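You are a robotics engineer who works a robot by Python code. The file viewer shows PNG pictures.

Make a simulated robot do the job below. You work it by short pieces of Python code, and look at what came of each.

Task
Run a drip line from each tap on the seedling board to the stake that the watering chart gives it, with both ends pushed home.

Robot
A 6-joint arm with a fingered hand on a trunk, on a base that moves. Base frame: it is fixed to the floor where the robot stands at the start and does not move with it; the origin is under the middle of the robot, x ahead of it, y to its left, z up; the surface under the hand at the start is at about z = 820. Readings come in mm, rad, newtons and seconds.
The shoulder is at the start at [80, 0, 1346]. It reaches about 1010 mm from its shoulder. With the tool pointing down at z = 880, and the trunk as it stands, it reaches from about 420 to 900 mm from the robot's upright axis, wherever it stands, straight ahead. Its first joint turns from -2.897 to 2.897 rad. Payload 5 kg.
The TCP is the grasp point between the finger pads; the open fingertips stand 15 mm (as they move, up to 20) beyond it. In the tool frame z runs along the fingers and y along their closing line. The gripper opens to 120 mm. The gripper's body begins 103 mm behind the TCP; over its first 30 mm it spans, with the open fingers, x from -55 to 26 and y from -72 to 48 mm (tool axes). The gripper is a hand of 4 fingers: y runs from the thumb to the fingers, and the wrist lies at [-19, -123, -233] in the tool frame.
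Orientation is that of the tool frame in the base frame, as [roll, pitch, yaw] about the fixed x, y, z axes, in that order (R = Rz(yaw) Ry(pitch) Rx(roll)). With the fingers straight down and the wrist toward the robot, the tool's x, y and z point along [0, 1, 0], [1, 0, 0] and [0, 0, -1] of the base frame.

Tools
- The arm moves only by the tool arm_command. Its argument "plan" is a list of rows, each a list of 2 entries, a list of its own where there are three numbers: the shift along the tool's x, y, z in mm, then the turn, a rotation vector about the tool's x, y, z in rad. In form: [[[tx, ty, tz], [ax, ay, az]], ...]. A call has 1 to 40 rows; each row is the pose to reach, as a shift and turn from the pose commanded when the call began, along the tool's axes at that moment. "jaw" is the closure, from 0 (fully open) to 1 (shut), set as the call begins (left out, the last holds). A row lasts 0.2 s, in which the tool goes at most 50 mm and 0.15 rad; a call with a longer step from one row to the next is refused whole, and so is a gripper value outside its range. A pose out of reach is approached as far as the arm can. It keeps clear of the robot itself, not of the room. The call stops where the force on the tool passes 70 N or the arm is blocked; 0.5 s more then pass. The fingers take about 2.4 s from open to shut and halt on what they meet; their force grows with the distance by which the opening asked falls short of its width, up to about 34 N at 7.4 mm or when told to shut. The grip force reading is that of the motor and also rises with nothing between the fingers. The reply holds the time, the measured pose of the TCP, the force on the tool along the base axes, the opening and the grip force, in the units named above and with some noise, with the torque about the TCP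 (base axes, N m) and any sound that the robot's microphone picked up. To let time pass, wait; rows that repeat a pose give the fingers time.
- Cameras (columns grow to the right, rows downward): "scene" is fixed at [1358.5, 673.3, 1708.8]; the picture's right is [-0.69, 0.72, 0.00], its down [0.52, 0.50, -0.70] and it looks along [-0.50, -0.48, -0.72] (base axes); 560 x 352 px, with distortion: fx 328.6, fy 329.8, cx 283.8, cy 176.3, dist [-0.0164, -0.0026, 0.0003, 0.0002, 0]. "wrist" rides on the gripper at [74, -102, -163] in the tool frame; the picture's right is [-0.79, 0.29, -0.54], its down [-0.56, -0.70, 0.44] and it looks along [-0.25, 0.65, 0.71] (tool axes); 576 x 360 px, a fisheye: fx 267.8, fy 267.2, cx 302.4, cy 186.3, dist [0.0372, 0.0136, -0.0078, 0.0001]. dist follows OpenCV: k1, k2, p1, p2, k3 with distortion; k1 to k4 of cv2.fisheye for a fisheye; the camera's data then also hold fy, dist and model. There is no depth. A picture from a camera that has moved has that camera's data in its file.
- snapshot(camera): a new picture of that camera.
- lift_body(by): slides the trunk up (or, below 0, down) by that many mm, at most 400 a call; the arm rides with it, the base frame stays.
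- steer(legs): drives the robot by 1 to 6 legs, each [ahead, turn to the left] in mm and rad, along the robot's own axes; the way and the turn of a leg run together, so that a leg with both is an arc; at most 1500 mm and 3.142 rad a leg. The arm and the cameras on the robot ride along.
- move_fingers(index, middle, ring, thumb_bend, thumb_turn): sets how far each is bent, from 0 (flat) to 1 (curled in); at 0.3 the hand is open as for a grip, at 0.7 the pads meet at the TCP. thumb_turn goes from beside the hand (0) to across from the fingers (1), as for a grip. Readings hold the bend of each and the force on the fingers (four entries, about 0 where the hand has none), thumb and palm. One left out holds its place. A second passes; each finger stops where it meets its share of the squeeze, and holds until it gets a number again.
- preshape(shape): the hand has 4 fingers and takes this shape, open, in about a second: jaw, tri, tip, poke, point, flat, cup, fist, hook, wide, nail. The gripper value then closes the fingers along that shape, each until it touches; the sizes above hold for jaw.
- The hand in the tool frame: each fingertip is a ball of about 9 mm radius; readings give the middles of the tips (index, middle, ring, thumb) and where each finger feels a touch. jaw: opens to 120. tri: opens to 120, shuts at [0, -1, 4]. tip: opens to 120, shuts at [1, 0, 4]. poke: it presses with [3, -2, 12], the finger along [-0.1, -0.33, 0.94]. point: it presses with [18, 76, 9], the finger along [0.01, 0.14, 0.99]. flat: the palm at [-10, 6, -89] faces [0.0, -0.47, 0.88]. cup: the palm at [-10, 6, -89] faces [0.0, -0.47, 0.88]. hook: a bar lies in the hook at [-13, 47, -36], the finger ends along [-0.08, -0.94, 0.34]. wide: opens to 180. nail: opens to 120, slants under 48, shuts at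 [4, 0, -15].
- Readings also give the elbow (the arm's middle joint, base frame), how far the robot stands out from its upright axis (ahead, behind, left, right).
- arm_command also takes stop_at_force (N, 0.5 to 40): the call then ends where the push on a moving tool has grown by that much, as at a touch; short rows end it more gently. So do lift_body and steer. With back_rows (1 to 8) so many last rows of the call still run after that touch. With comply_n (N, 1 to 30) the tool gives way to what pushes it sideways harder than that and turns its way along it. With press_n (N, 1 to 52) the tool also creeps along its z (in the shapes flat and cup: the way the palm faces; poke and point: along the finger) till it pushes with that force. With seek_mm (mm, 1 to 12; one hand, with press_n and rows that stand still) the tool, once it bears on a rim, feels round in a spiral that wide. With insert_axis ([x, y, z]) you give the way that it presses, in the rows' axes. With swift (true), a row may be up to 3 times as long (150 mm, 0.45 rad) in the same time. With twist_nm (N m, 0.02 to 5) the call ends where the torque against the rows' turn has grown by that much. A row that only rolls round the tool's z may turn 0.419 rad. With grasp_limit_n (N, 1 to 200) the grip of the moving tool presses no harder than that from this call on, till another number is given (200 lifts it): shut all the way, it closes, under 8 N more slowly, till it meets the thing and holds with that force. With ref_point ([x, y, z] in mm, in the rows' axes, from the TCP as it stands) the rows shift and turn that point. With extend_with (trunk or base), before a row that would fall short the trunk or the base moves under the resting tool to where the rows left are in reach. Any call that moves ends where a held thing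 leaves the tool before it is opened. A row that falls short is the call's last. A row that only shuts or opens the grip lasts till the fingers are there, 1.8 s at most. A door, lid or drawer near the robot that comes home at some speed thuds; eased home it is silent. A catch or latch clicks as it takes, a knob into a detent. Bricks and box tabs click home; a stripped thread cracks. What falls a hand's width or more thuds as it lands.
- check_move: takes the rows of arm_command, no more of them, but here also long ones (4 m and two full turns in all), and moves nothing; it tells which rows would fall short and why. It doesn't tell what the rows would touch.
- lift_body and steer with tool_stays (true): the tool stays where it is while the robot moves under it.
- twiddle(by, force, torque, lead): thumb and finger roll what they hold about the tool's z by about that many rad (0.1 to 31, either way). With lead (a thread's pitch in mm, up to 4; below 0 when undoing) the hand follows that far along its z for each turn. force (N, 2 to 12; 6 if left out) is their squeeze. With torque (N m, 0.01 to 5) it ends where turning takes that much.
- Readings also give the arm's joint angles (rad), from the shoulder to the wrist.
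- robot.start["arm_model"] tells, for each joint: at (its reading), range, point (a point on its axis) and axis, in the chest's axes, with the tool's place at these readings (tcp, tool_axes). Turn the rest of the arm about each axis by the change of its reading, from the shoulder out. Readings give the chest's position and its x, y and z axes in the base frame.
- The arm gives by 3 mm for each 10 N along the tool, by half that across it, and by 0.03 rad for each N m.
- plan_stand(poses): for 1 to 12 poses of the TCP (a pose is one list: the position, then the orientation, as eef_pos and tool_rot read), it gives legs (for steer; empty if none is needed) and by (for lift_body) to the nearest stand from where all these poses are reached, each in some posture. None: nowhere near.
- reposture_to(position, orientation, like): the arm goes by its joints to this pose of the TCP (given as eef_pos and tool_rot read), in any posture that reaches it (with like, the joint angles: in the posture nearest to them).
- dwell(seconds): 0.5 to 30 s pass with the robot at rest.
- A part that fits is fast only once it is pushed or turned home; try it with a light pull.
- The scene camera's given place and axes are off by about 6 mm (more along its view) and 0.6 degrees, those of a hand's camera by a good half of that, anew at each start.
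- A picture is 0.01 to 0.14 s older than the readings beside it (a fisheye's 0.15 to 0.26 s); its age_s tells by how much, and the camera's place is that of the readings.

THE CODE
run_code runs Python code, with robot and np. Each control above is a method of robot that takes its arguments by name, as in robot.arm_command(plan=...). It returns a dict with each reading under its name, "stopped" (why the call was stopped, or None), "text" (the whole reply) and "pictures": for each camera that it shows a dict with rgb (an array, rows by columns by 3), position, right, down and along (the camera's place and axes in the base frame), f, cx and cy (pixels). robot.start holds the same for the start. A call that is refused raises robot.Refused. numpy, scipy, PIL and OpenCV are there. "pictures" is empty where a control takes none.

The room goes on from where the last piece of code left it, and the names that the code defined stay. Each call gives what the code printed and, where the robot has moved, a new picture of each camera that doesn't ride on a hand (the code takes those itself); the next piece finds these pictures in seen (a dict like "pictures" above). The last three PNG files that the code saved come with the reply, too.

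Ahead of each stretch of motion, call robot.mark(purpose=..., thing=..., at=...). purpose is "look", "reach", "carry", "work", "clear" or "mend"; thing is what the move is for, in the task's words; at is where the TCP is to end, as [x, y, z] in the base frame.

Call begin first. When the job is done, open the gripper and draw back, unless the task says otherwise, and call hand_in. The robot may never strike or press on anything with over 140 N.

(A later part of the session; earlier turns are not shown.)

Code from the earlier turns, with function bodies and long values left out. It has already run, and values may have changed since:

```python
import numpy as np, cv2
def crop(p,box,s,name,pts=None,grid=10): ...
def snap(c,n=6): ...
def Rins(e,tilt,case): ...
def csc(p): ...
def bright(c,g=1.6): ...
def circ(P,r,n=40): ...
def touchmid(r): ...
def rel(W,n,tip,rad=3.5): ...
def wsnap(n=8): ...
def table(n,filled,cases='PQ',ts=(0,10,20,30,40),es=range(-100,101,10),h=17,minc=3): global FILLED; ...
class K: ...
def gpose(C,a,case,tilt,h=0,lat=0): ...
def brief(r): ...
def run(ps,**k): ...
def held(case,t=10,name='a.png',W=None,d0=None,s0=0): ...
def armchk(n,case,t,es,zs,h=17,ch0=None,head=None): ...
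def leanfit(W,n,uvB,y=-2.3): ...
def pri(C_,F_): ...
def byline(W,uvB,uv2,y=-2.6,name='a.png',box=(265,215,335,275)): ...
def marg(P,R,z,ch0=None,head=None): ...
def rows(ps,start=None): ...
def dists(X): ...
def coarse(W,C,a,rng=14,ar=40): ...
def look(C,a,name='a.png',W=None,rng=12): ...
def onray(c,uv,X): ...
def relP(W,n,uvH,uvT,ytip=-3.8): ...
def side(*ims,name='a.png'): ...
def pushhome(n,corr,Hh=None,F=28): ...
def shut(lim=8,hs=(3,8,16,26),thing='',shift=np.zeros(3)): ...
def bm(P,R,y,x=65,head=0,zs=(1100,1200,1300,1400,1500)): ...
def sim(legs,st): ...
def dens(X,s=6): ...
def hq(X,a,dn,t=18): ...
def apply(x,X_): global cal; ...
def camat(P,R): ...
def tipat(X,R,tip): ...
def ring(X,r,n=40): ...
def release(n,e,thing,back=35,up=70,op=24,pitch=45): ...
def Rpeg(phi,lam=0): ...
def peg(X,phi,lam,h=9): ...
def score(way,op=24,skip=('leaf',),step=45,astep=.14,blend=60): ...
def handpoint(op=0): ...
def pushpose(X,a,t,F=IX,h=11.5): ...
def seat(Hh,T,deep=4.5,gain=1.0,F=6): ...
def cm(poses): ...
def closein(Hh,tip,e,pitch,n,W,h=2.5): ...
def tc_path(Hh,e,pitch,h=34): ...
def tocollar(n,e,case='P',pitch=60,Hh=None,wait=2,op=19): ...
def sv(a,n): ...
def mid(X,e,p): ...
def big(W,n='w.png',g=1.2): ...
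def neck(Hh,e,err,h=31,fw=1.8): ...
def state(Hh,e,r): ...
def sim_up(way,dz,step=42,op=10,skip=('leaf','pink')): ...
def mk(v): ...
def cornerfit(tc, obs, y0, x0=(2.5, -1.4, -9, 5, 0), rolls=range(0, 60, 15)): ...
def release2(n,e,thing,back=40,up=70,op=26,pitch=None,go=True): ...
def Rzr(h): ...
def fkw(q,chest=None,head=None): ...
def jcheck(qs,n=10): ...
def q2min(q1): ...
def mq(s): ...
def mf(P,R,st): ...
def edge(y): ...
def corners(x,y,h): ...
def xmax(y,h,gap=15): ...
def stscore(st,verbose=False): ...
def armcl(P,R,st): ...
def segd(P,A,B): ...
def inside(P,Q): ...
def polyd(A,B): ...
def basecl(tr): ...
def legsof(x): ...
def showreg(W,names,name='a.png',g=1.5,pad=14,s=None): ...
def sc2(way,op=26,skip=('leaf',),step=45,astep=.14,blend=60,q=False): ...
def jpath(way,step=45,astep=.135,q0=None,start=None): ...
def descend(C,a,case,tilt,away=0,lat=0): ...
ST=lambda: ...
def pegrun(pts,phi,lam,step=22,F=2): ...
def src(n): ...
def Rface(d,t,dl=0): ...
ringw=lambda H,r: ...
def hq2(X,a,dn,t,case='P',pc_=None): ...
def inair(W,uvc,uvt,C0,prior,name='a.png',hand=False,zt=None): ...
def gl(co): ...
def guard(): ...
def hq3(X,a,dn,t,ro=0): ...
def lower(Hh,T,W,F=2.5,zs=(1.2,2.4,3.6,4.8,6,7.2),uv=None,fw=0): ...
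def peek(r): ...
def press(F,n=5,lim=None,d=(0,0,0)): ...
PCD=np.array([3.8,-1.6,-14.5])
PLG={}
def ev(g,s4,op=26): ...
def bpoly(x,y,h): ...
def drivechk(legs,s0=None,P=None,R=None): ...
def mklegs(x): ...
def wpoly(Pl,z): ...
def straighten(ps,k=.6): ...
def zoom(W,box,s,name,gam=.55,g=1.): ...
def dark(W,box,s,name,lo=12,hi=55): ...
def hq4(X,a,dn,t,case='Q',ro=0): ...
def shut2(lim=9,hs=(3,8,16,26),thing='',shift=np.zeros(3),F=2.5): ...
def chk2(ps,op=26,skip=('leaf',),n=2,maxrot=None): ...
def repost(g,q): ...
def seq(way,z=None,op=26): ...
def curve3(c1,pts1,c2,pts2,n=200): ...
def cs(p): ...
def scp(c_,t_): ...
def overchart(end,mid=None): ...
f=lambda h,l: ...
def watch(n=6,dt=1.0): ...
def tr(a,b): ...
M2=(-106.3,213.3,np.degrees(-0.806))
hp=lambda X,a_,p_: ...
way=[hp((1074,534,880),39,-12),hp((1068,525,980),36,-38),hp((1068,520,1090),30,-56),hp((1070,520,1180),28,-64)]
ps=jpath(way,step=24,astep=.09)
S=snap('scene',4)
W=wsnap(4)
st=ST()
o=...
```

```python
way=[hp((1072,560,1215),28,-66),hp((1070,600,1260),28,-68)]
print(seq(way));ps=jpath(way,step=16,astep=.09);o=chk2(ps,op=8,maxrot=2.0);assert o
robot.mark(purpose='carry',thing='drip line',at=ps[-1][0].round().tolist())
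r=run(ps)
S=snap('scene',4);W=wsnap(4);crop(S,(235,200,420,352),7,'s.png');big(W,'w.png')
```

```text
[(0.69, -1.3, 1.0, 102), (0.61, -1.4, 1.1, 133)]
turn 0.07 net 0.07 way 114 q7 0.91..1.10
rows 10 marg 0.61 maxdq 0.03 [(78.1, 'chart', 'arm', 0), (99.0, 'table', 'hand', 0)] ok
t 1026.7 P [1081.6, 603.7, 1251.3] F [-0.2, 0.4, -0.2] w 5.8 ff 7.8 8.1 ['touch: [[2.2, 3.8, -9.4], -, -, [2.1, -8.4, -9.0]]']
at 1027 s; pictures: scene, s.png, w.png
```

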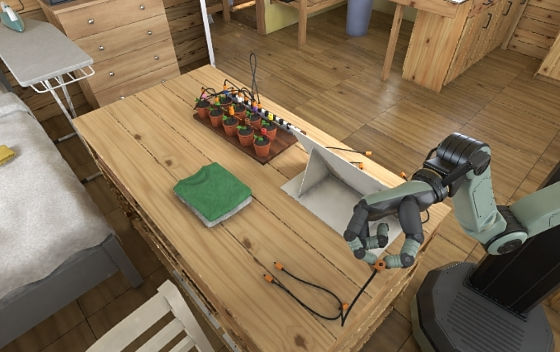

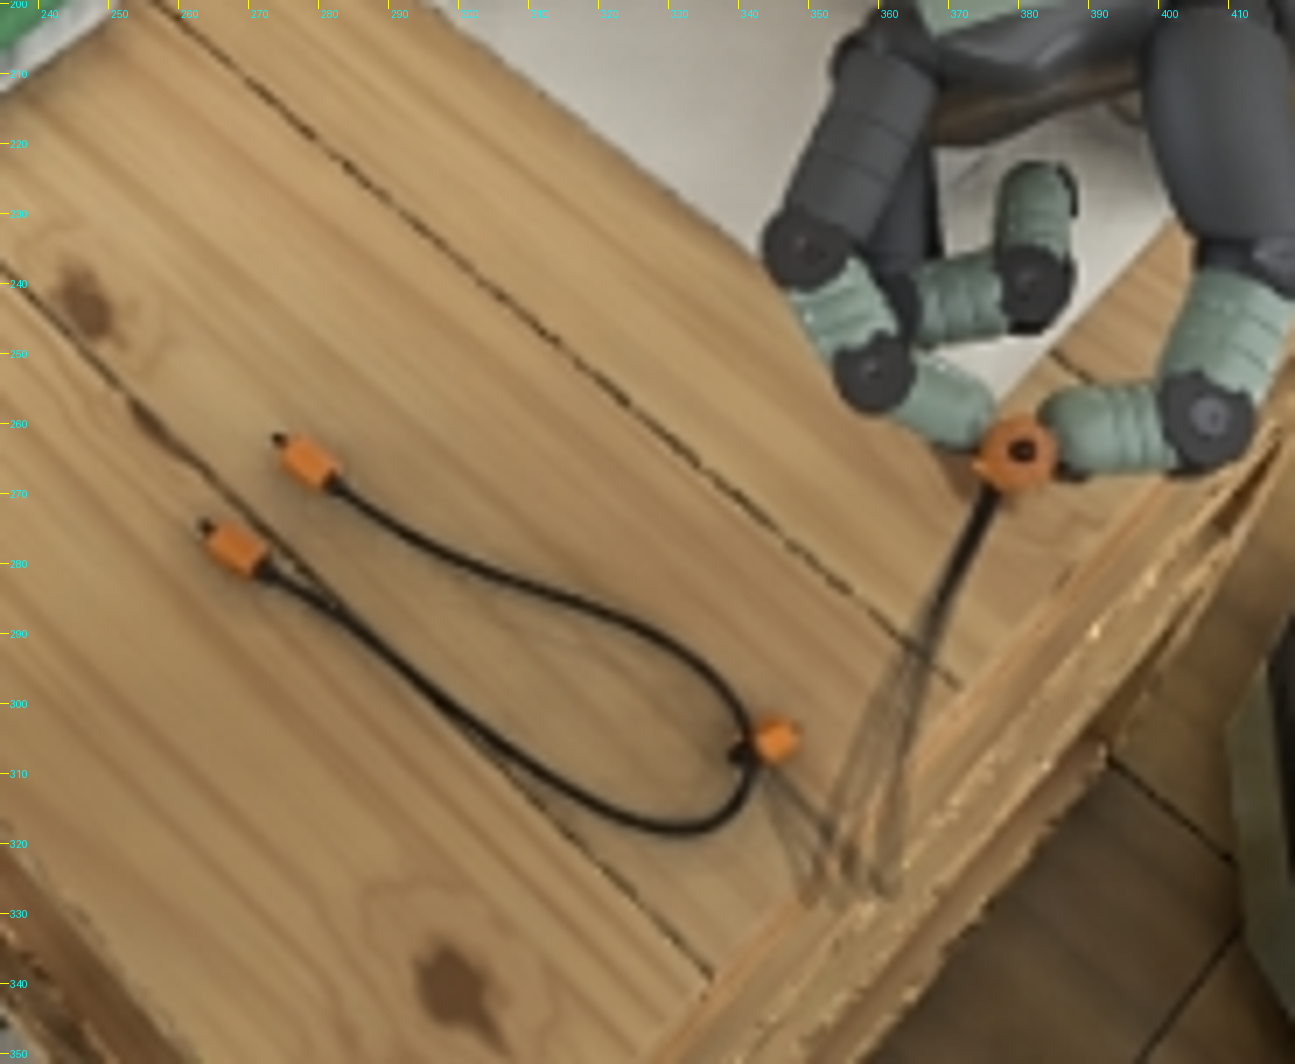

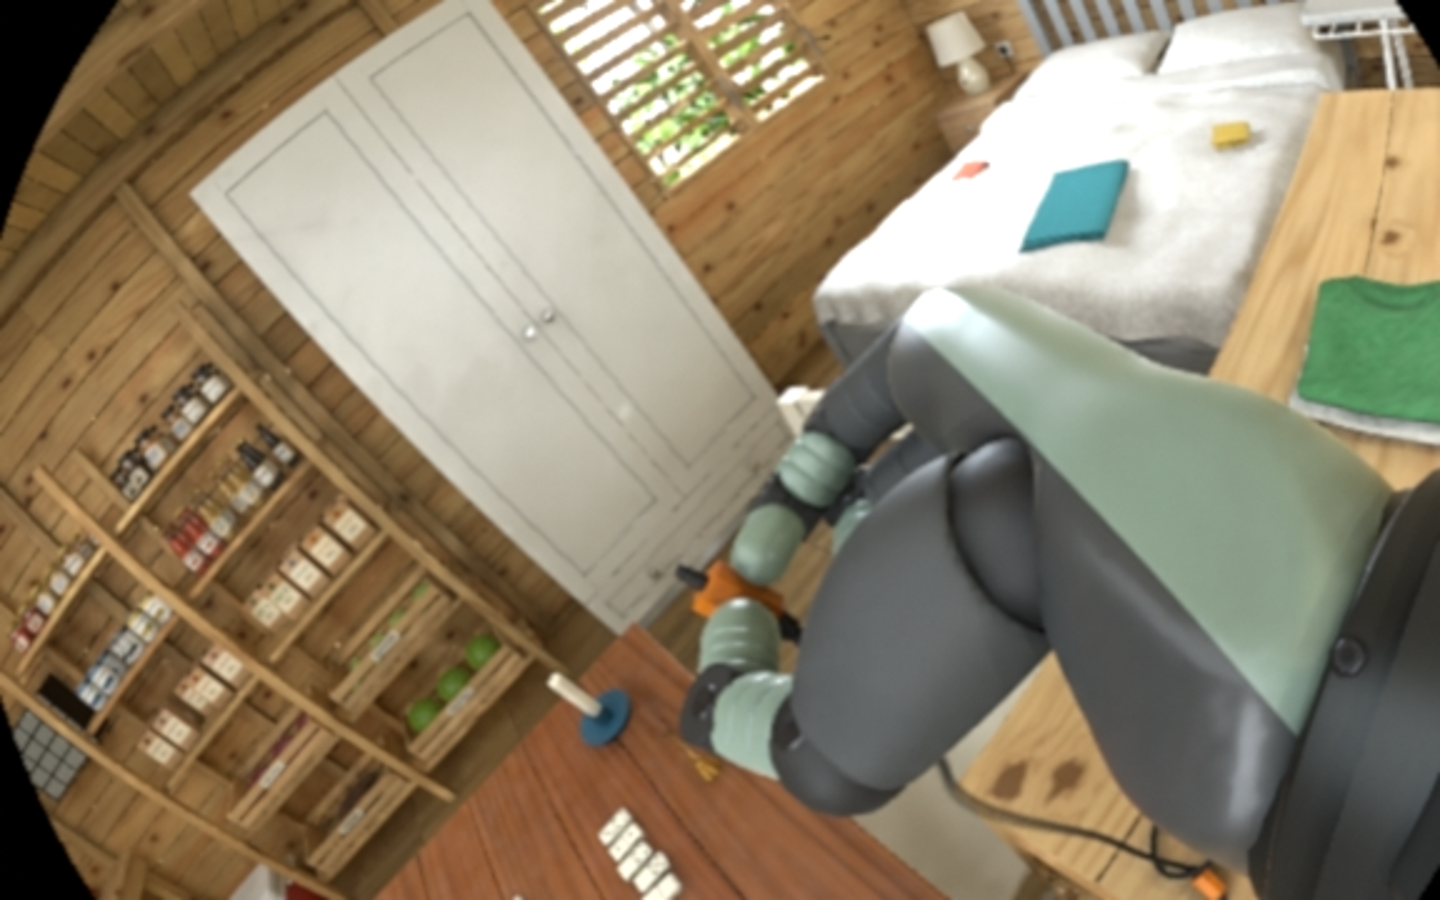

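```python
way=[hp((1105,640,1262),28,-68),hp((1135,672,1262),28,-68)]
print(seq(way));ps=jpath(way,step=12,astep=.09);o=chk2(ps,op=8,maxrot=2.0);assert o
robot.mark(purpose='carry',thing='drip line',at=ps[-1][0].round().tolist())
r=run(ps)
S=snap('scene',2);W=wsnap(4);crop(S,(235,200,460,352),6,'s.png');big(W,'w.png')
```

```text
[(0.64, -1.4, 1.1, 161), (0.68, -1.3, 1.2, 187)]
turn 0.00 net 0.00 way 97 q7 1.10..1.17
rows 11 marg 0.61 maxdq 0.02 [(99.0, 'table', 'hand', 0), (136.0, 'chart', 'arm', 0)] ok
t 1029.6 P [1144.9, 674.2, 1254.0] F [0.0, -0.3, -0.9] w 5.8 ff 7.9 8.2 ['touch: [[1.6, 3.4, -8.7], -, -, [2.1, -8.5, -9.7]]']
at 1030 s; pictures: scene, s.png, w.png
```

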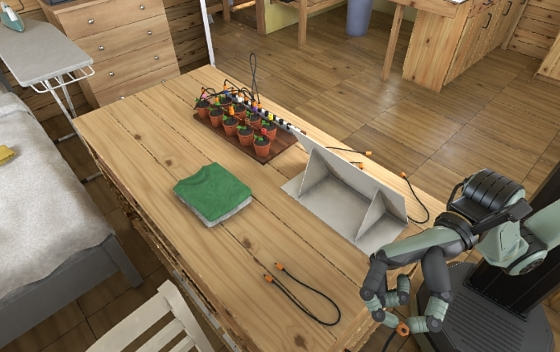

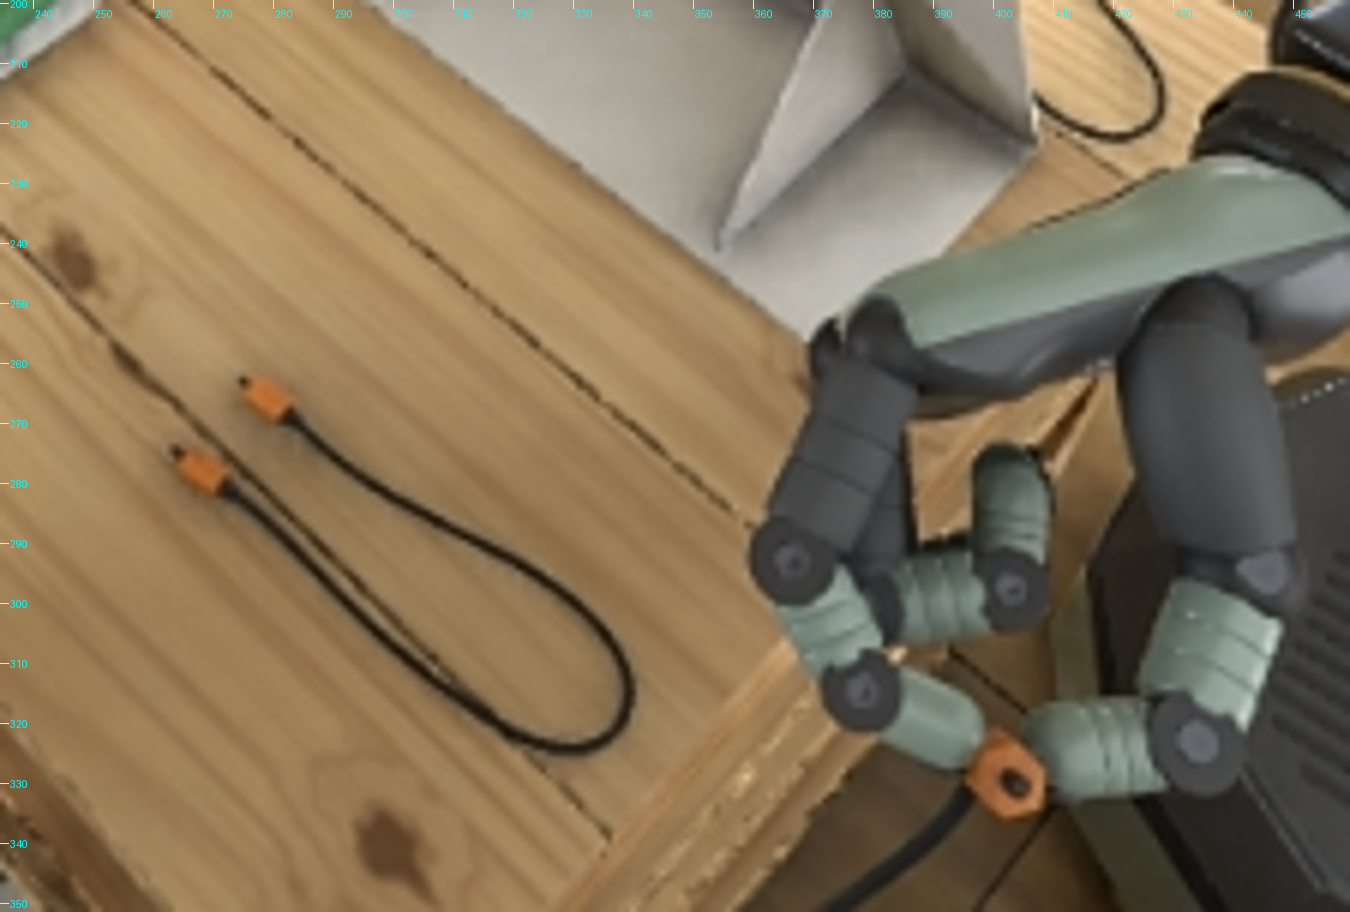

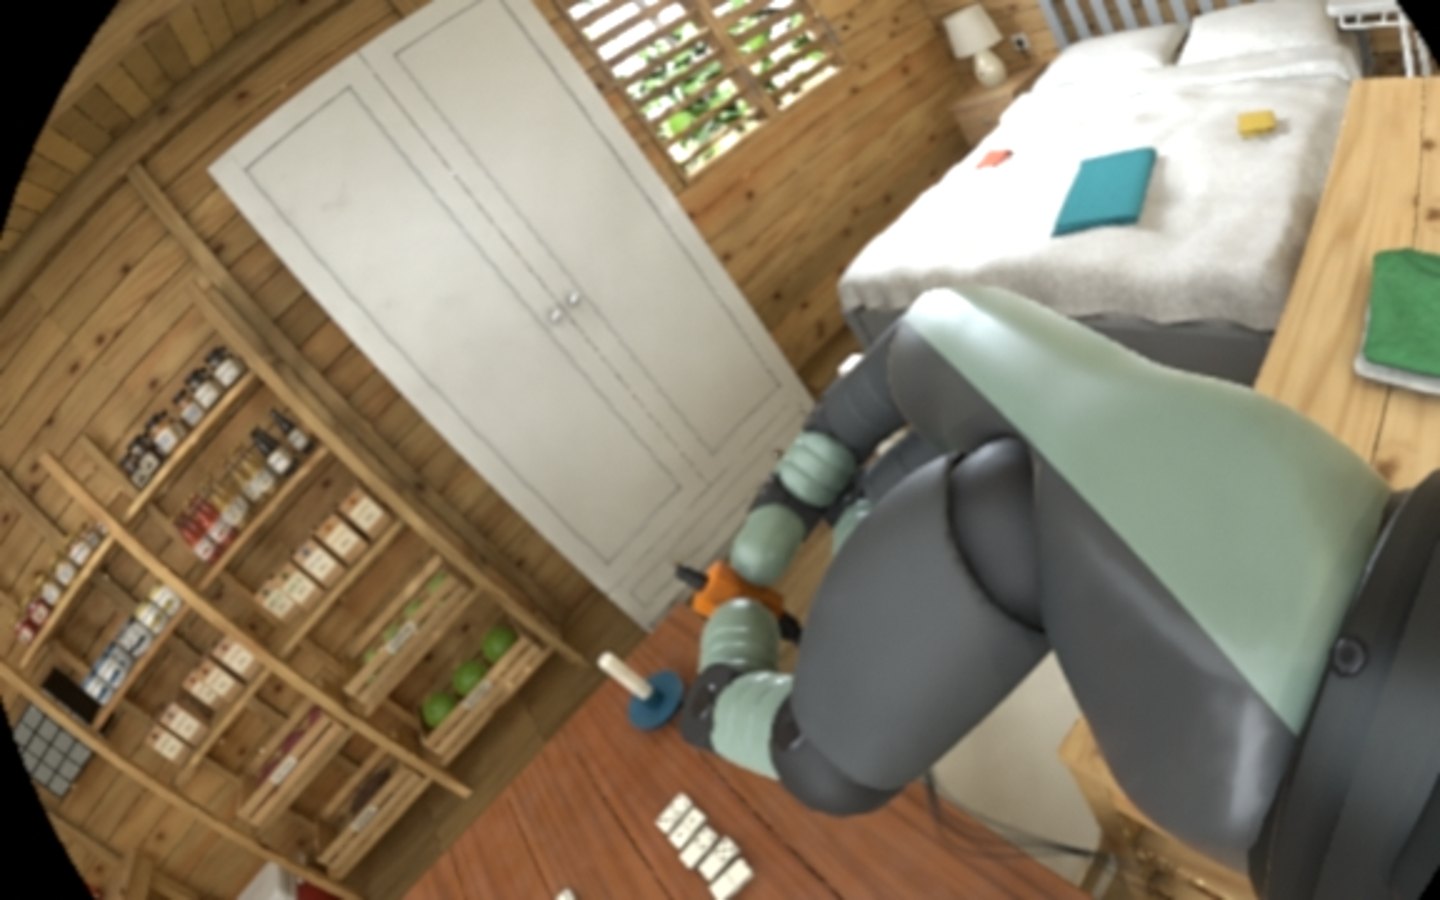

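```python
way=[hp((1110,640,1325),26,-68),hp((1000,540,1330),20,-68),hp((940,490,1260),16,-66),hp((935,465,1140),28,-50),hp((930,500,1015),52,-24),hp((925,560,905),74,-2),hp((922,598,845),82,8)]
print(seq(way))
for X_ in [(935,465,1140),(930,500,1015),(925,560,905)]:
    print(X_)
    for p_ in (10,-10,-25,-40,-55):
        print('  ',p_,[(h_,)+tuple(ev(hp(X_,h_,p_),ST())) for h_ in (10,30,50,70,90)])
```

```text
[(0.56, -1.4, 1.2, 175), (0.44, -1.6, 1.2, 127), (0.47, -1.5, 1.1, 123), (0.44, -1.6, 0.7, 86), (0.33, -1.7, 0.1, 40), (0.39, -1.6, -0.4, 33), (0.52, -1.5, -0.5, 72)]
(935, 465, 1140)
   10 [(10, 0.06, 158.1), (30, 0.11, 140.1), (50, 0.13, 122.9), (70, 0.15, 109.2), (90, 0.14, 102.3)]
   -10 [(10, 0.08, 128.7), (30, 0.12, 112.0), (50, 0.14, 101.0), (70, 0.15, 99.0), (90, 0.14, 110.6)]
   -25 [(10, 0.16, 113.0), (30, 0.2, 96.9), (50, 0.21, 91.5), (70, 0.19, 98.9), (90, 0.17, 130.8)]
   -40 [(10, 0.31, 104.1), (30, 0.33, 89.4), (50, 0.3, 88.2), (70, 0.24, 99.8), (90, -1, -99)]
   -55 [(10, 0.53, 91.8), (30, 0.5, 83.2), (50, 0.42, 83.6), (70, 0.29, 92.7), (90, -1, -99)]
(930, 500, 1015)
   10 [(10, 0.14, 138.4), (30, 0.21, 128.9), (50, 0.26, 104.2), (70, 0.28, 79.2), (90, 0.26, 57.8)]
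   -10 [(10, 0.21, 101.4), (30, 0.26, 87.5), (50, 0.28, 61.4), (70, 0.26, 43.1), (90, 0.21, 36.6)]
   -25 [(10, 0.33, 66.7), (30, 0.36, 55.3), (50, 0.34, 39.7), (70, 0.28, 30.7), (90, 0.21, 34.7)]
   -40 [(10, 0.52, 30.4), (30, 0.5, 17.9), (50, 0.43, 22.2), (70, 0.32, 22.4), (90, 0.25, 36.8)]
   -55 [(10, 0.68, -0.2), (30, 0.68, -25.0), (50, 0.53, -16.0), (70, 0.36, -4.7), (90, -1, -99)]
(925, 560, 905)
   10 [(10, 0.21, 135.3), (30, 0.33, 136.1), (50, 0.41, 110.2), (70, 0.43, 77.8), (90, 0.4, 45.2)]
   -10 [(10, 0.35, 108.9), (30, 0.42, 81.6), (50, 0.43, 44.4), (70, 0.39, 12.8), (90, 0.32, -8.0)]
   -25 [(10, 0.51, 88.7), (30, 0.54, 42.0), (50, 0.49, -8.3), (70, 0.4, -37.9), (90, 0.3, -39.9)]
   -40 [(10, 0.59, 74.7), (30, 0.7, 17.3), (50, 0.58, -34.7), (70, 0.43, -42.0), (90, 0.3, -37.4)]
   -55 [(10, 0.51, 68.0), (30, 0.67, 1.2), (50, 0.66, -39.3), (70, 0.45, -34.5), (90, -1, -99)]
at 1030 s; pictures: none, as the robot has not moved
```

```python
way=[hp((1115,645,1335),26,-68),hp((1000,540,1345),20,-68),hp((925,470,1270),16,-62),hp((925,465,1150),32,-38),hp((928,490,1050),50,-12)]
print(seq(way));ps=jpath(way,step=26,astep=.09);o=chk2(ps,op=8,maxrot=2.0);assert o
robot.mark(purpose='carry',thing='drip line',at=[922,600,825])
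r=run(ps)
S=snap('scene',4);W=wsnap(4);crop(S,(235,170,440,352),6,'s.png');big(W,'w.png')
```

```text
[(0.56, -1.5, 1.2, 179), (0.43, -1.6, 1.2, 129), (0.4, -1.6, 1.1, 124), (0.28, -1.7, 0.6, 97), (0.23, -1.8, 0.1, 71)]
turn 1.37 net 1.04 way 601 q7 0.08..1.20
rows 29 marg 0.23 maxdq 0.09 [(71.3, 'chart', 'arm', 28), (99.0, 'table', 'hand', 0)] ok
t 1039.1 P [927.9, 489.4, 1038.0] F [0.1, -0.6, -0.6] w 5.6 ff 7.8 7.8 ['touch: [[1.8, 3.6, -8.9], -, -, [2.8, -9.7, -8.8]]']
at 1039 s; pictures: scene, s.png, w.png
```

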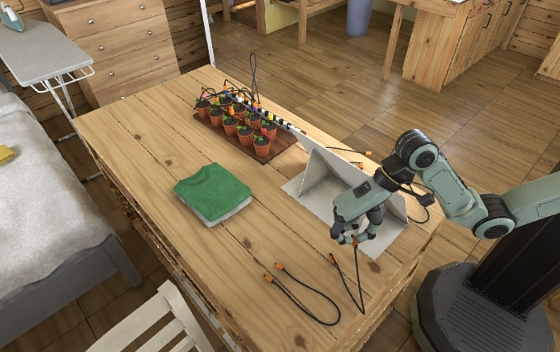

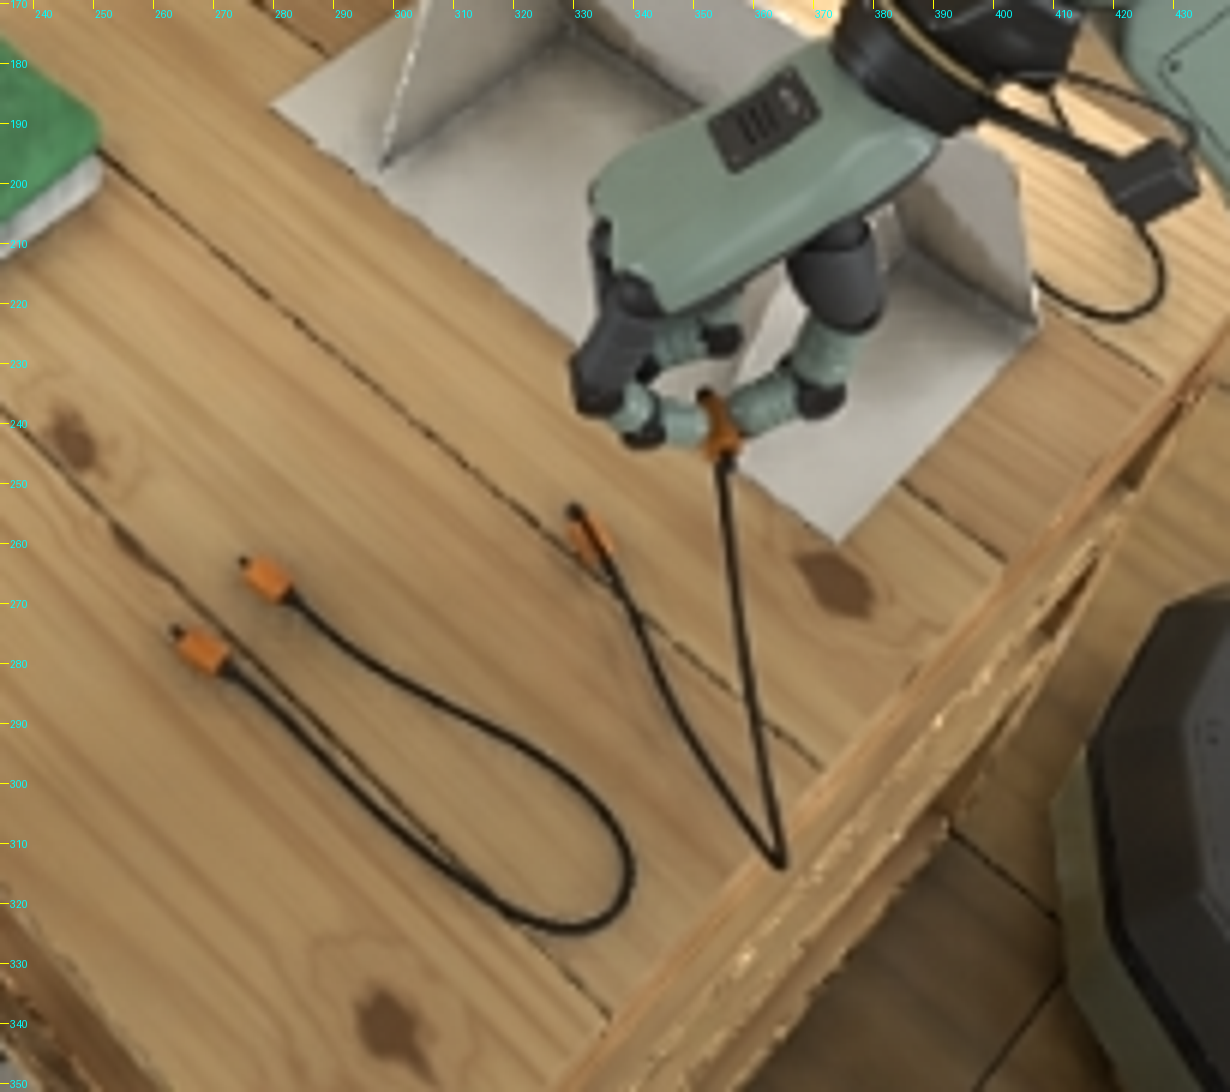

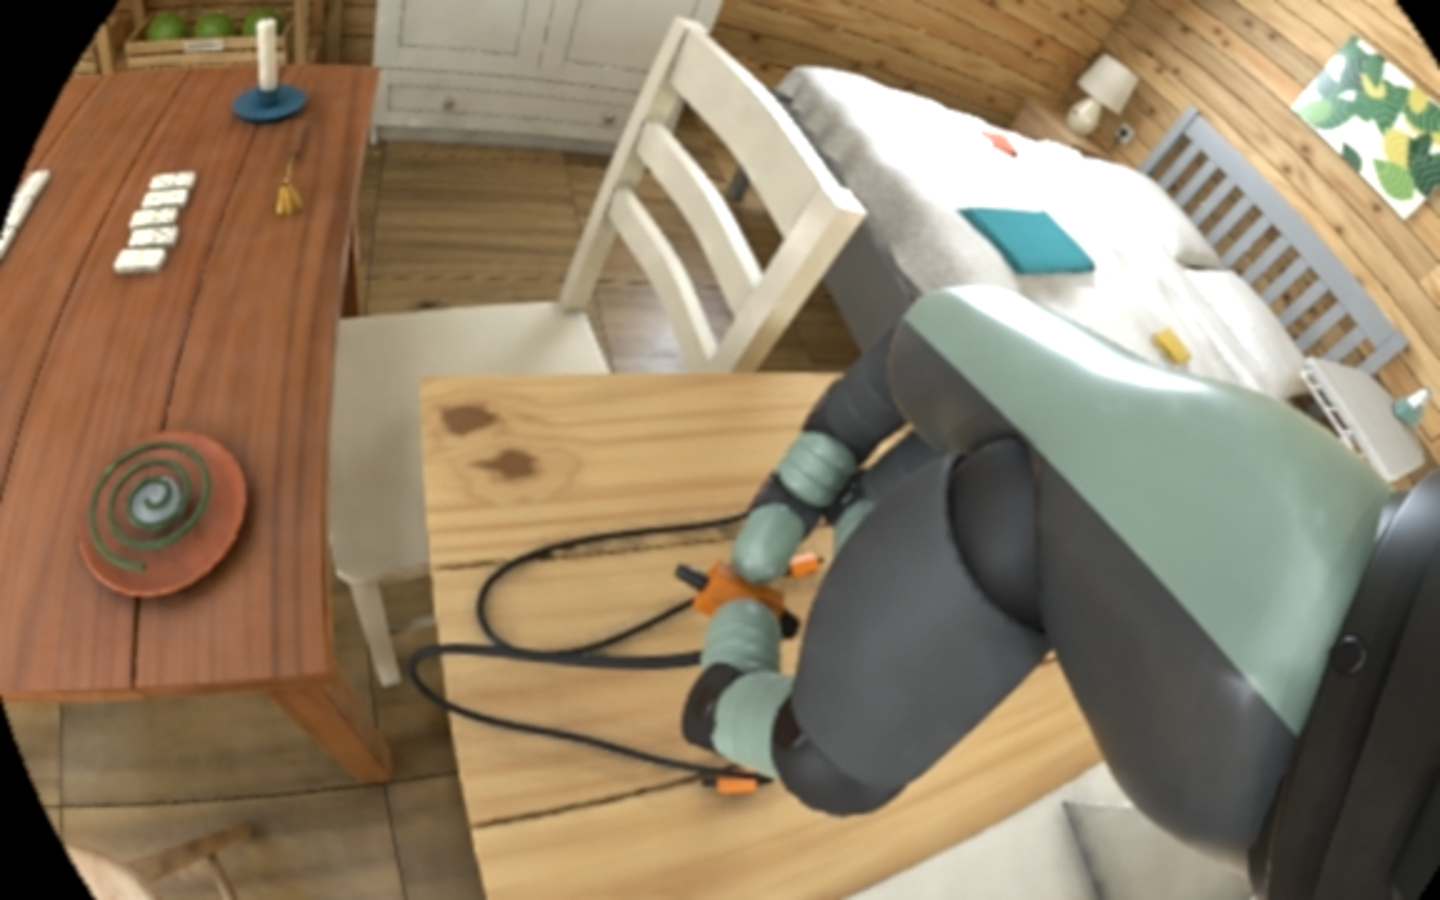

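```python
way=[hq4((935,488,1160),231,-14,0),hq4((940,475,1290),238,-52,0),hq4((930,440,1440),245,-73,0),hq4((870,390,1565),244,-78,0),hq4((740,355,1590),232,-78,0),hq4((595,335,1575),214,-76,0),hq4((515,330,1440),204,-75,0),hq4((490,335,1310),198,-73,0)]
print(seq(way));ps=jpath(way,step=36,astep=.1);o=chk2(ps,op=8,maxrot=2.6)
```

```text
[(0.08, -1.9, -0.2, 141), (0.27, -1.7, -0.7, 203), (0.47, -1.5, -1.1, 223), (0.51, -1.5, -1.2, 257), (0.41, -1.6, -1.3, 244), (0.33, -1.7, -1.3, 225), (0.31, -1.7, -1.3, 142), (0.33, -1.7, -1.1, 131)]
turn 2.44 net 1.57 way 1148 q7 -1.30..0.06
rows 39 marg 0.08 maxdq 0.10 [(78.2, 'chart', 'arm', 0), (99.0, 'table', 'hand', 0)] ok
at 1040 s; pictures: scene
```

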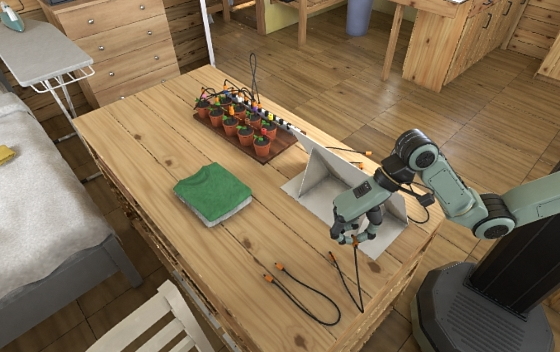

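```python
way[0]=hq4((935,485,1150),232,-26,0)
ps=jpath(way[:3],step=32,astep=.09);o=chk2(ps,op=8,maxrot=2.6);assert o
robot.mark(purpose='carry',thing='drip line',at=[395,325,825])
r=run(ps)
S=snap('scene',2);W=wsnap(4);big(W,'w.png');crop(bright(W,1.3),(250,180,350,280),8,'a.png')
```

```text
turn 1.52 net 1.50 way 409 q7 -1.08..0.06
rows 20 marg 0.15 maxdq 0.09 [(75.3, 'chart', 'arm', 0), (99.0, 'table', 'hand', 0)] ok
t 1044.3 P [928.1, 430.6, 1440.9] F [-1.2, -0.3, -0.2] w 5.6 ff 7.7 7.8 ['touch: [[1.9, 4.3, -9.5], -, -, [3.0, -8.6, -9.5]]']
at 1045 s; pictures: scene, w.png, a.png
```

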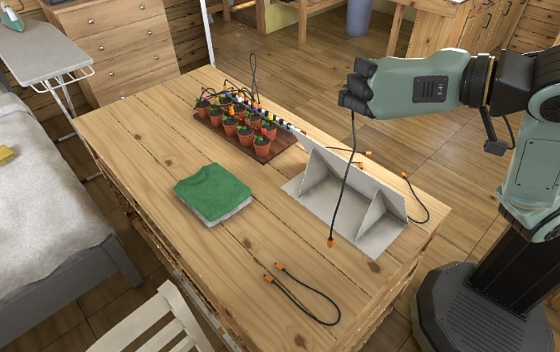

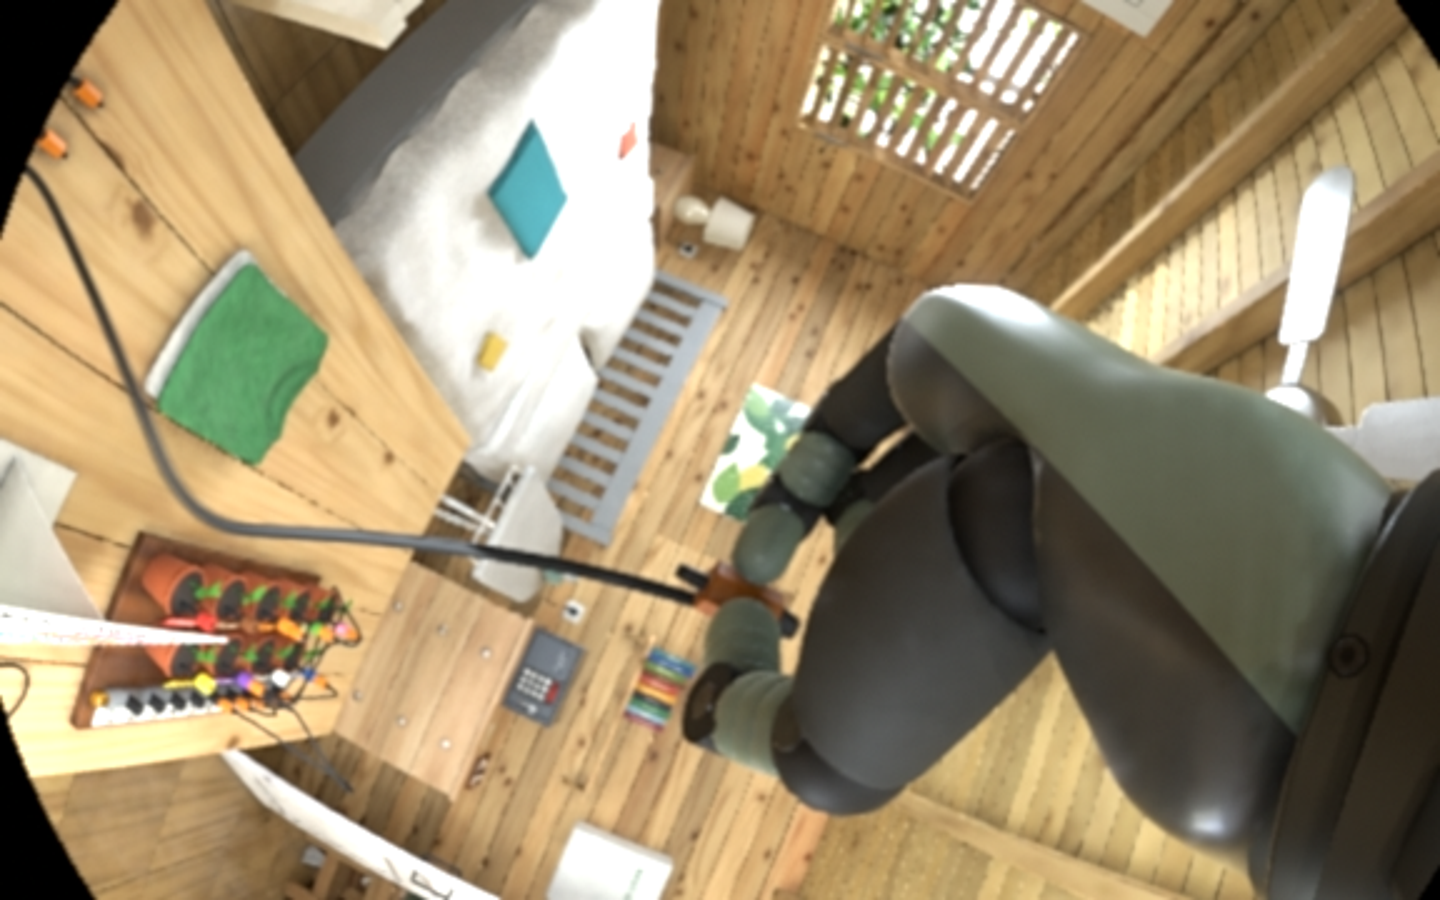

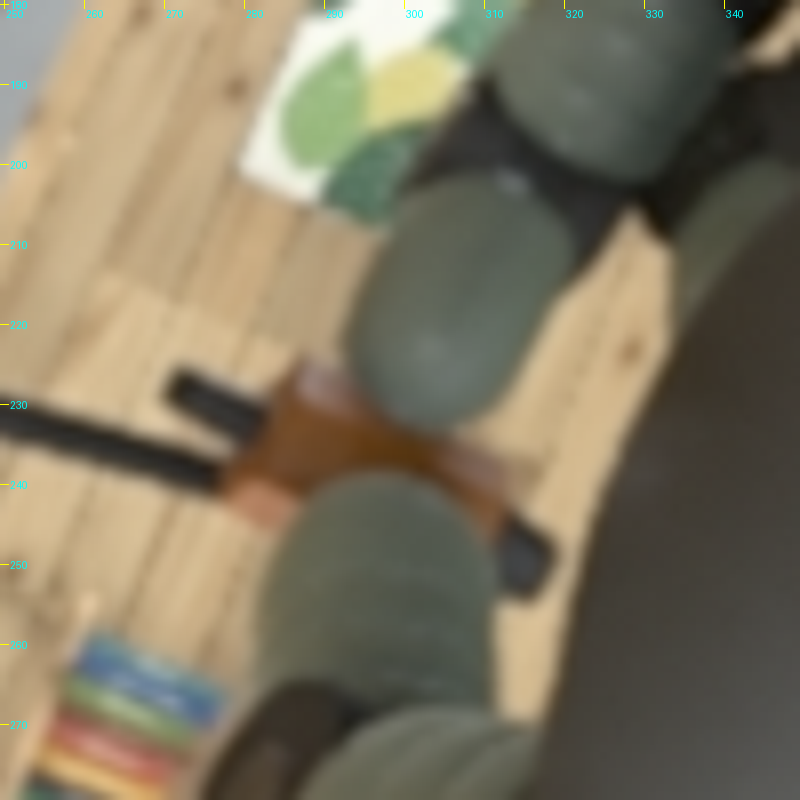

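```python
wA=[hq4((865,400,1565),244,-78,0),hq4((735,400,1592),236,-78,0),hq4((595,440,1580),226,-76,0),hq4((510,485,1450),220,-75,0),hq4((480,510,1310),220,-74,0)]
print(seq(wA))
wB=[hq4((510,465,1200),225,-72,0),hq4((555,385,1080),235,-68,0),hq4((520,420,990),245,-55,0),hq4((450,485,900),255,-30,0),hq4((410,530,850),265,-15,0)]
print(seq(wB))
for X_ in [(520,420,990),(450,485,900),(405,535,832),(400,480,832)]:
    print(X_)
    for p_ in (0,-20,-40,-60):
        print('  ',p_,[(h_,)+tuple(ev(hq4(X_,h_,p_,0),ST())) for h_ in (215,230,245,260,275)])
```

```text
[(0.48, -1.5, -1.2, 256), (0.31, -1.7, -1.4, 239), (0.11, -1.9, -1.6, 222), (-0.0, -2.0, -1.8, 136), (-0.01, -2.0, -1.7, 129)]
[(0.03, -1.8, -1.4, 188), (0.26, -1.4, -1.1, 97), (0.19, -1.4, -1.2, 88), (0.21, -1.8, -1.3, 118), (-0.01, -2.0, -1.4, 134)]
(520, 420, 990)
   0 [(215, -0.0, 122.9), (230, -0.03, 113.7), (245, -0.08, 107.5), (260, -0.14, 102.7), (275, -0.22, 100.3)]
   -20 [(215, 0.08, 113.5), (230, 0.07, 106.2), (245, 0.04, 101.9), (260, -0.0, 97.8), (275, -0.07, 99.8)]
   -40 [(215, 0.27, 103.3), (230, 0.26, 97.7), (245, 0.25, 93.7), (260, 0.24, 93.1), (275, 0.17, 98.4)]
   -60 [(215, 0.35, 76.4), (230, 0.24, 85.7), (245, 0.19, 86.9), (260, 0.2, 89.0), (275, 0.28, 96.9)]
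(450, 485, 900)
   0 [(215, 0.11, 142.2), (230, 0.04, 133.1), (245, -0.04, 126.8), (260, -0.14, 123.8), (275, -0.24, 124.2)]
   -20 [(215, 0.21, 132.8), (230, 0.23, 125.5), (245, 0.16, 121.6), (260, 0.06, 121.1), (275, -0.05, 124.2)]
   -40 [(215, 0.18, 122.6), (230, 0.15, 117.0), (245, 0.16, 115.0), (260, 0.18, 116.7), (275, 0.1, 122.1)]
   -60 [(215, 0.25, 101.6), (230, 0.17, 108.5), (245, 0.15, 107.9), (260, 0.16, 111.2), (275, 0.04, 118.2)]
(405, 535, 832)
   0 [(215, 0.08, 153.2), (230, 0.04, 143.3), (245, 0.01, 136.5), (260, -0.1, 133.2), (275, -0.22, 133.9)]
   -20 [(215, 0.19, 143.5), (230, 0.15, 135.7), (245, 0.07, 131.3), (260, 0.03, 130.9), (275, -0.01, 135.4)]
   -40 [(215, 0.15, 133.7), (230, 0.09, 127.8), (245, 0.1, 125.6), (260, -0.0, 128.2), (275, -0.07, 136.3)]
   -60 [(215, 0.1, 111.7), (230, -0.03, 120.4), (245, -0.09, 120.4), (260, -0.04, 125.6), (275, -0.17, 136.3)]
(400, 480, 832)
   0 [(215, 0.1, 155.6), (230, 0.07, 145.7), (245, 0.06, 138.9), (260, -0.05, 135.6), (275, -0.16, 136.1)]
   -20 [(215, 0.26, 146.0), (230, 0.16, 138.1), (245, 0.1, 133.7), (260, 0.05, 133.3), (275, 0.04, 136.6)]
   -40 [(215, 0.28, 136.1), (230, 0.23, 130.2), (245, 0.15, 128.0), (260, 0.04, 130.0), (275, -0.03, 135.9)]
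   -60 [(215, 0.21, 111.6), (230, 0.1, 120.4), (245, 0.06, 122.8), (260, 0.01, 126.5), (275, -0.1, 134.4)]
at 1045 s; pictures: none, as the robot has not moved
```

```python
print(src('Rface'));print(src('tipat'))
R_=Rins(-45,10,'P');print(R_.round(2))
def hang(X,e,pit): R=Rins(e,pit,'P');return (np.array(X,float)-R@PCD,R)
for y in (130,320,520):
    print('y',y)
    for z in (1283,1400):
      for pit in (10,30):
        print('  ',z,pit,[(e_,)+tuple(np.round(ev(hang((edge(y)-22,y,800),e_,pit),M2+(z,)),2).tolist()) for e_ in (-60,-40,-20,0,20,40,60)])
```

```text
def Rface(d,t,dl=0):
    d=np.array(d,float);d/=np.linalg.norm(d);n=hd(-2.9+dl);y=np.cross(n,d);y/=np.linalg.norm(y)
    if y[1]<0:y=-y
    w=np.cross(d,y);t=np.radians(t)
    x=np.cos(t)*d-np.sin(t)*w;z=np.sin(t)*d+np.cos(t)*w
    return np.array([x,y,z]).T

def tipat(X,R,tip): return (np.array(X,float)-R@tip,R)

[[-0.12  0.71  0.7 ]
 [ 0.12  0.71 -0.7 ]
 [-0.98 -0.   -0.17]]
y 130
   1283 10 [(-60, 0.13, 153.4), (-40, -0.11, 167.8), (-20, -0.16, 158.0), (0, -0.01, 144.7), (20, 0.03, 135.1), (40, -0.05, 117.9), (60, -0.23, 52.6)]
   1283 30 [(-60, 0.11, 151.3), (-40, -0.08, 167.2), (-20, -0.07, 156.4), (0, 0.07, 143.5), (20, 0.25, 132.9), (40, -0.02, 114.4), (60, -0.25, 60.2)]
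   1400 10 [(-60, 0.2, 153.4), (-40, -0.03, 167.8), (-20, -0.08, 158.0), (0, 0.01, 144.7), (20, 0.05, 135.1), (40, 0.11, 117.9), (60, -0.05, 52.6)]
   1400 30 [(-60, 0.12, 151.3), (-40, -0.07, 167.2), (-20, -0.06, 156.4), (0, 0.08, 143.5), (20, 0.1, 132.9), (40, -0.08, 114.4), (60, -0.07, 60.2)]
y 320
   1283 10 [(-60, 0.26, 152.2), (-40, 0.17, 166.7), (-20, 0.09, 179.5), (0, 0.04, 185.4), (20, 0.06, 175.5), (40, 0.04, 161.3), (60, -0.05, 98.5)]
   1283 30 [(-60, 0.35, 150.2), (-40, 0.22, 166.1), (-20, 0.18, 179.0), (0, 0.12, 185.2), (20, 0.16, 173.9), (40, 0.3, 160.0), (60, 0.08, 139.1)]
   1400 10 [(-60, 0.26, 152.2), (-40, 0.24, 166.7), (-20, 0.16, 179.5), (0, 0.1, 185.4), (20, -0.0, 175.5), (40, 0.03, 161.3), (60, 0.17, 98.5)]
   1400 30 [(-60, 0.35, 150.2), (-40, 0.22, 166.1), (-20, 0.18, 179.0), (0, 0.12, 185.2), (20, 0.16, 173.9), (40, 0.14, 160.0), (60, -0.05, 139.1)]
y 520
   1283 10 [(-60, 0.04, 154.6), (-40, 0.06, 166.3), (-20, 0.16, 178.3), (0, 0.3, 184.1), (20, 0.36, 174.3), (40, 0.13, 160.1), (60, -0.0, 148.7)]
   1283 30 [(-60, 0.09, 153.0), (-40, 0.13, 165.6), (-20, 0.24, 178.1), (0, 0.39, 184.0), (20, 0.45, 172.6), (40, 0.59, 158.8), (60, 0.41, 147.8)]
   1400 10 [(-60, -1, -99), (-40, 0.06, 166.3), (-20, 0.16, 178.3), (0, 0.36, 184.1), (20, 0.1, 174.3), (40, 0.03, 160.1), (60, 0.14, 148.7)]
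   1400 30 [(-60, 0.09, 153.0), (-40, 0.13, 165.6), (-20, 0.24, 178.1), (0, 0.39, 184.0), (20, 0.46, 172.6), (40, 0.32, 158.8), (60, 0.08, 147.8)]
at 1045 s; pictures: none, as the robot has not moved
```

```python
for zc in (1406,1450):
    wA=[hq4((865,400,1580),244,-78,0),hq4((735,400,1592),234,-78,0),hq4((595,430,1580),218,-76,0),hq4((510,470,1450),208,-75,0),hq4((485,500,1310),206,-74,0)]
    print(seq(wA,zc))
    wB=[hq4((510,455,1200),212,-70,0),hq4((555,375,1080),225,-62,0),hq4((515,410,990),228,-45,0),hq4((450,470,900),235,-25,0),hq4((400,515,838),245,-15,0),hq4((400,515,838),260,-15,0)]
    print(seq(wB,zc))
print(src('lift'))
```

```text
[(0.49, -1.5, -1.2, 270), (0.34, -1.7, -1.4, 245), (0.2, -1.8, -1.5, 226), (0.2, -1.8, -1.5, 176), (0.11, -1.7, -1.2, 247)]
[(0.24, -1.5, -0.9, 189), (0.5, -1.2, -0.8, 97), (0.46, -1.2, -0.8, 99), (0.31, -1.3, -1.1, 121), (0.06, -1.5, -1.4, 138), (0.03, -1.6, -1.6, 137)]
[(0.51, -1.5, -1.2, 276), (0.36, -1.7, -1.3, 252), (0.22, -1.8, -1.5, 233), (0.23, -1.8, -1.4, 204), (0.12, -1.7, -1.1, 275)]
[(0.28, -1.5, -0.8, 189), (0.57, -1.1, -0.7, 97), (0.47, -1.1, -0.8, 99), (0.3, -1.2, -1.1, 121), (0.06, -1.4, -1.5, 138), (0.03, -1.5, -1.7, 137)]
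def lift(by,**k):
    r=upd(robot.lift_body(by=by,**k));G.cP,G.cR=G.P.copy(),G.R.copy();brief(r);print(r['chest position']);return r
at 1045 s; pictures: none, as the robot has not moved
```

```python
wA=[hq4((865,395,1570),242,-78,0),hq4((735,380,1592),230,-78,0),hq4((595,390,1580),208,-76,0),hq4((510,435,1450),192,-75,0),hq4((485,465,1310),190,-74,0)]
print(seq(wA))
wB=[hq4((505,435,1200),200,-70,0),hq4((550,355,1085),222,-62,0),hq4((515,395,995),228,-46,0),hq4((455,460,905),230,-27,0),hq4((420,495,850),230,-18,0)]
print(seq(wB))
ps=jpath(wA+wB[:2],step=36,astep=.1);o=chk2(ps,op=8,maxrot=2.6)
```

```text
[(0.5, -1.5, -1.2, 264), (0.38, -1.6, -1.3, 246), (0.28, -1.7, -1.3, 226), (0.24, -1.8, -1.4, 131), (0.23, -1.8, -1.3, 131)]
[(0.26, -1.7, -1.1, 152), (0.44, -1.5, -1.0, 101), (0.31, -1.6, -0.9, 101), (0.26, -1.7, -0.9, 119), (0.21, -1.7, -0.9, 128)]
turn 1.63 net 0.44 way 1025 q7 -1.37..-0.95
rows 31 marg 0.23 maxdq 0.13 [(99.0, 'table', 'hand', 0), (101.3, 'chart', 'hand', 30)] ok
at 1047 s; pictures: scene
```

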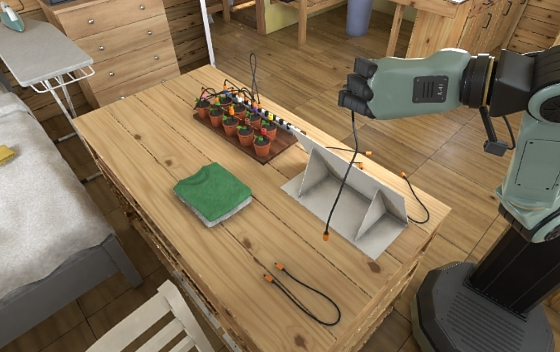

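```python
ps=jpath(wA,step=34,astep=.1);o=chk2(ps,op=8,maxrot=2.6);assert o
r=run(ps)
S=snap('scene',2);W=wsnap(3);crop(S,(320,40,480,240),5,'s.png');big(W,'w.png')
```

```text
turn 1.03 net 0.96 way 755 q7 -1.37..-1.09
rows 25 marg 0.23 maxdq 0.08 [(99.0, 'table', 'hand', 0), (120.8, 'chart', 'arm', 20)] ok
t 1052.5 P [474.8, 462.1, 1309.6] F [-0.1, -0.9, 0.5] w 5.6 ff 8.5 8.0 ['touch: [[1.8, 3.6, -8.7], -, -, [3.6, -9.6, -9.0]]']
at 1053 s; pictures: scene, s.png, w.png
```

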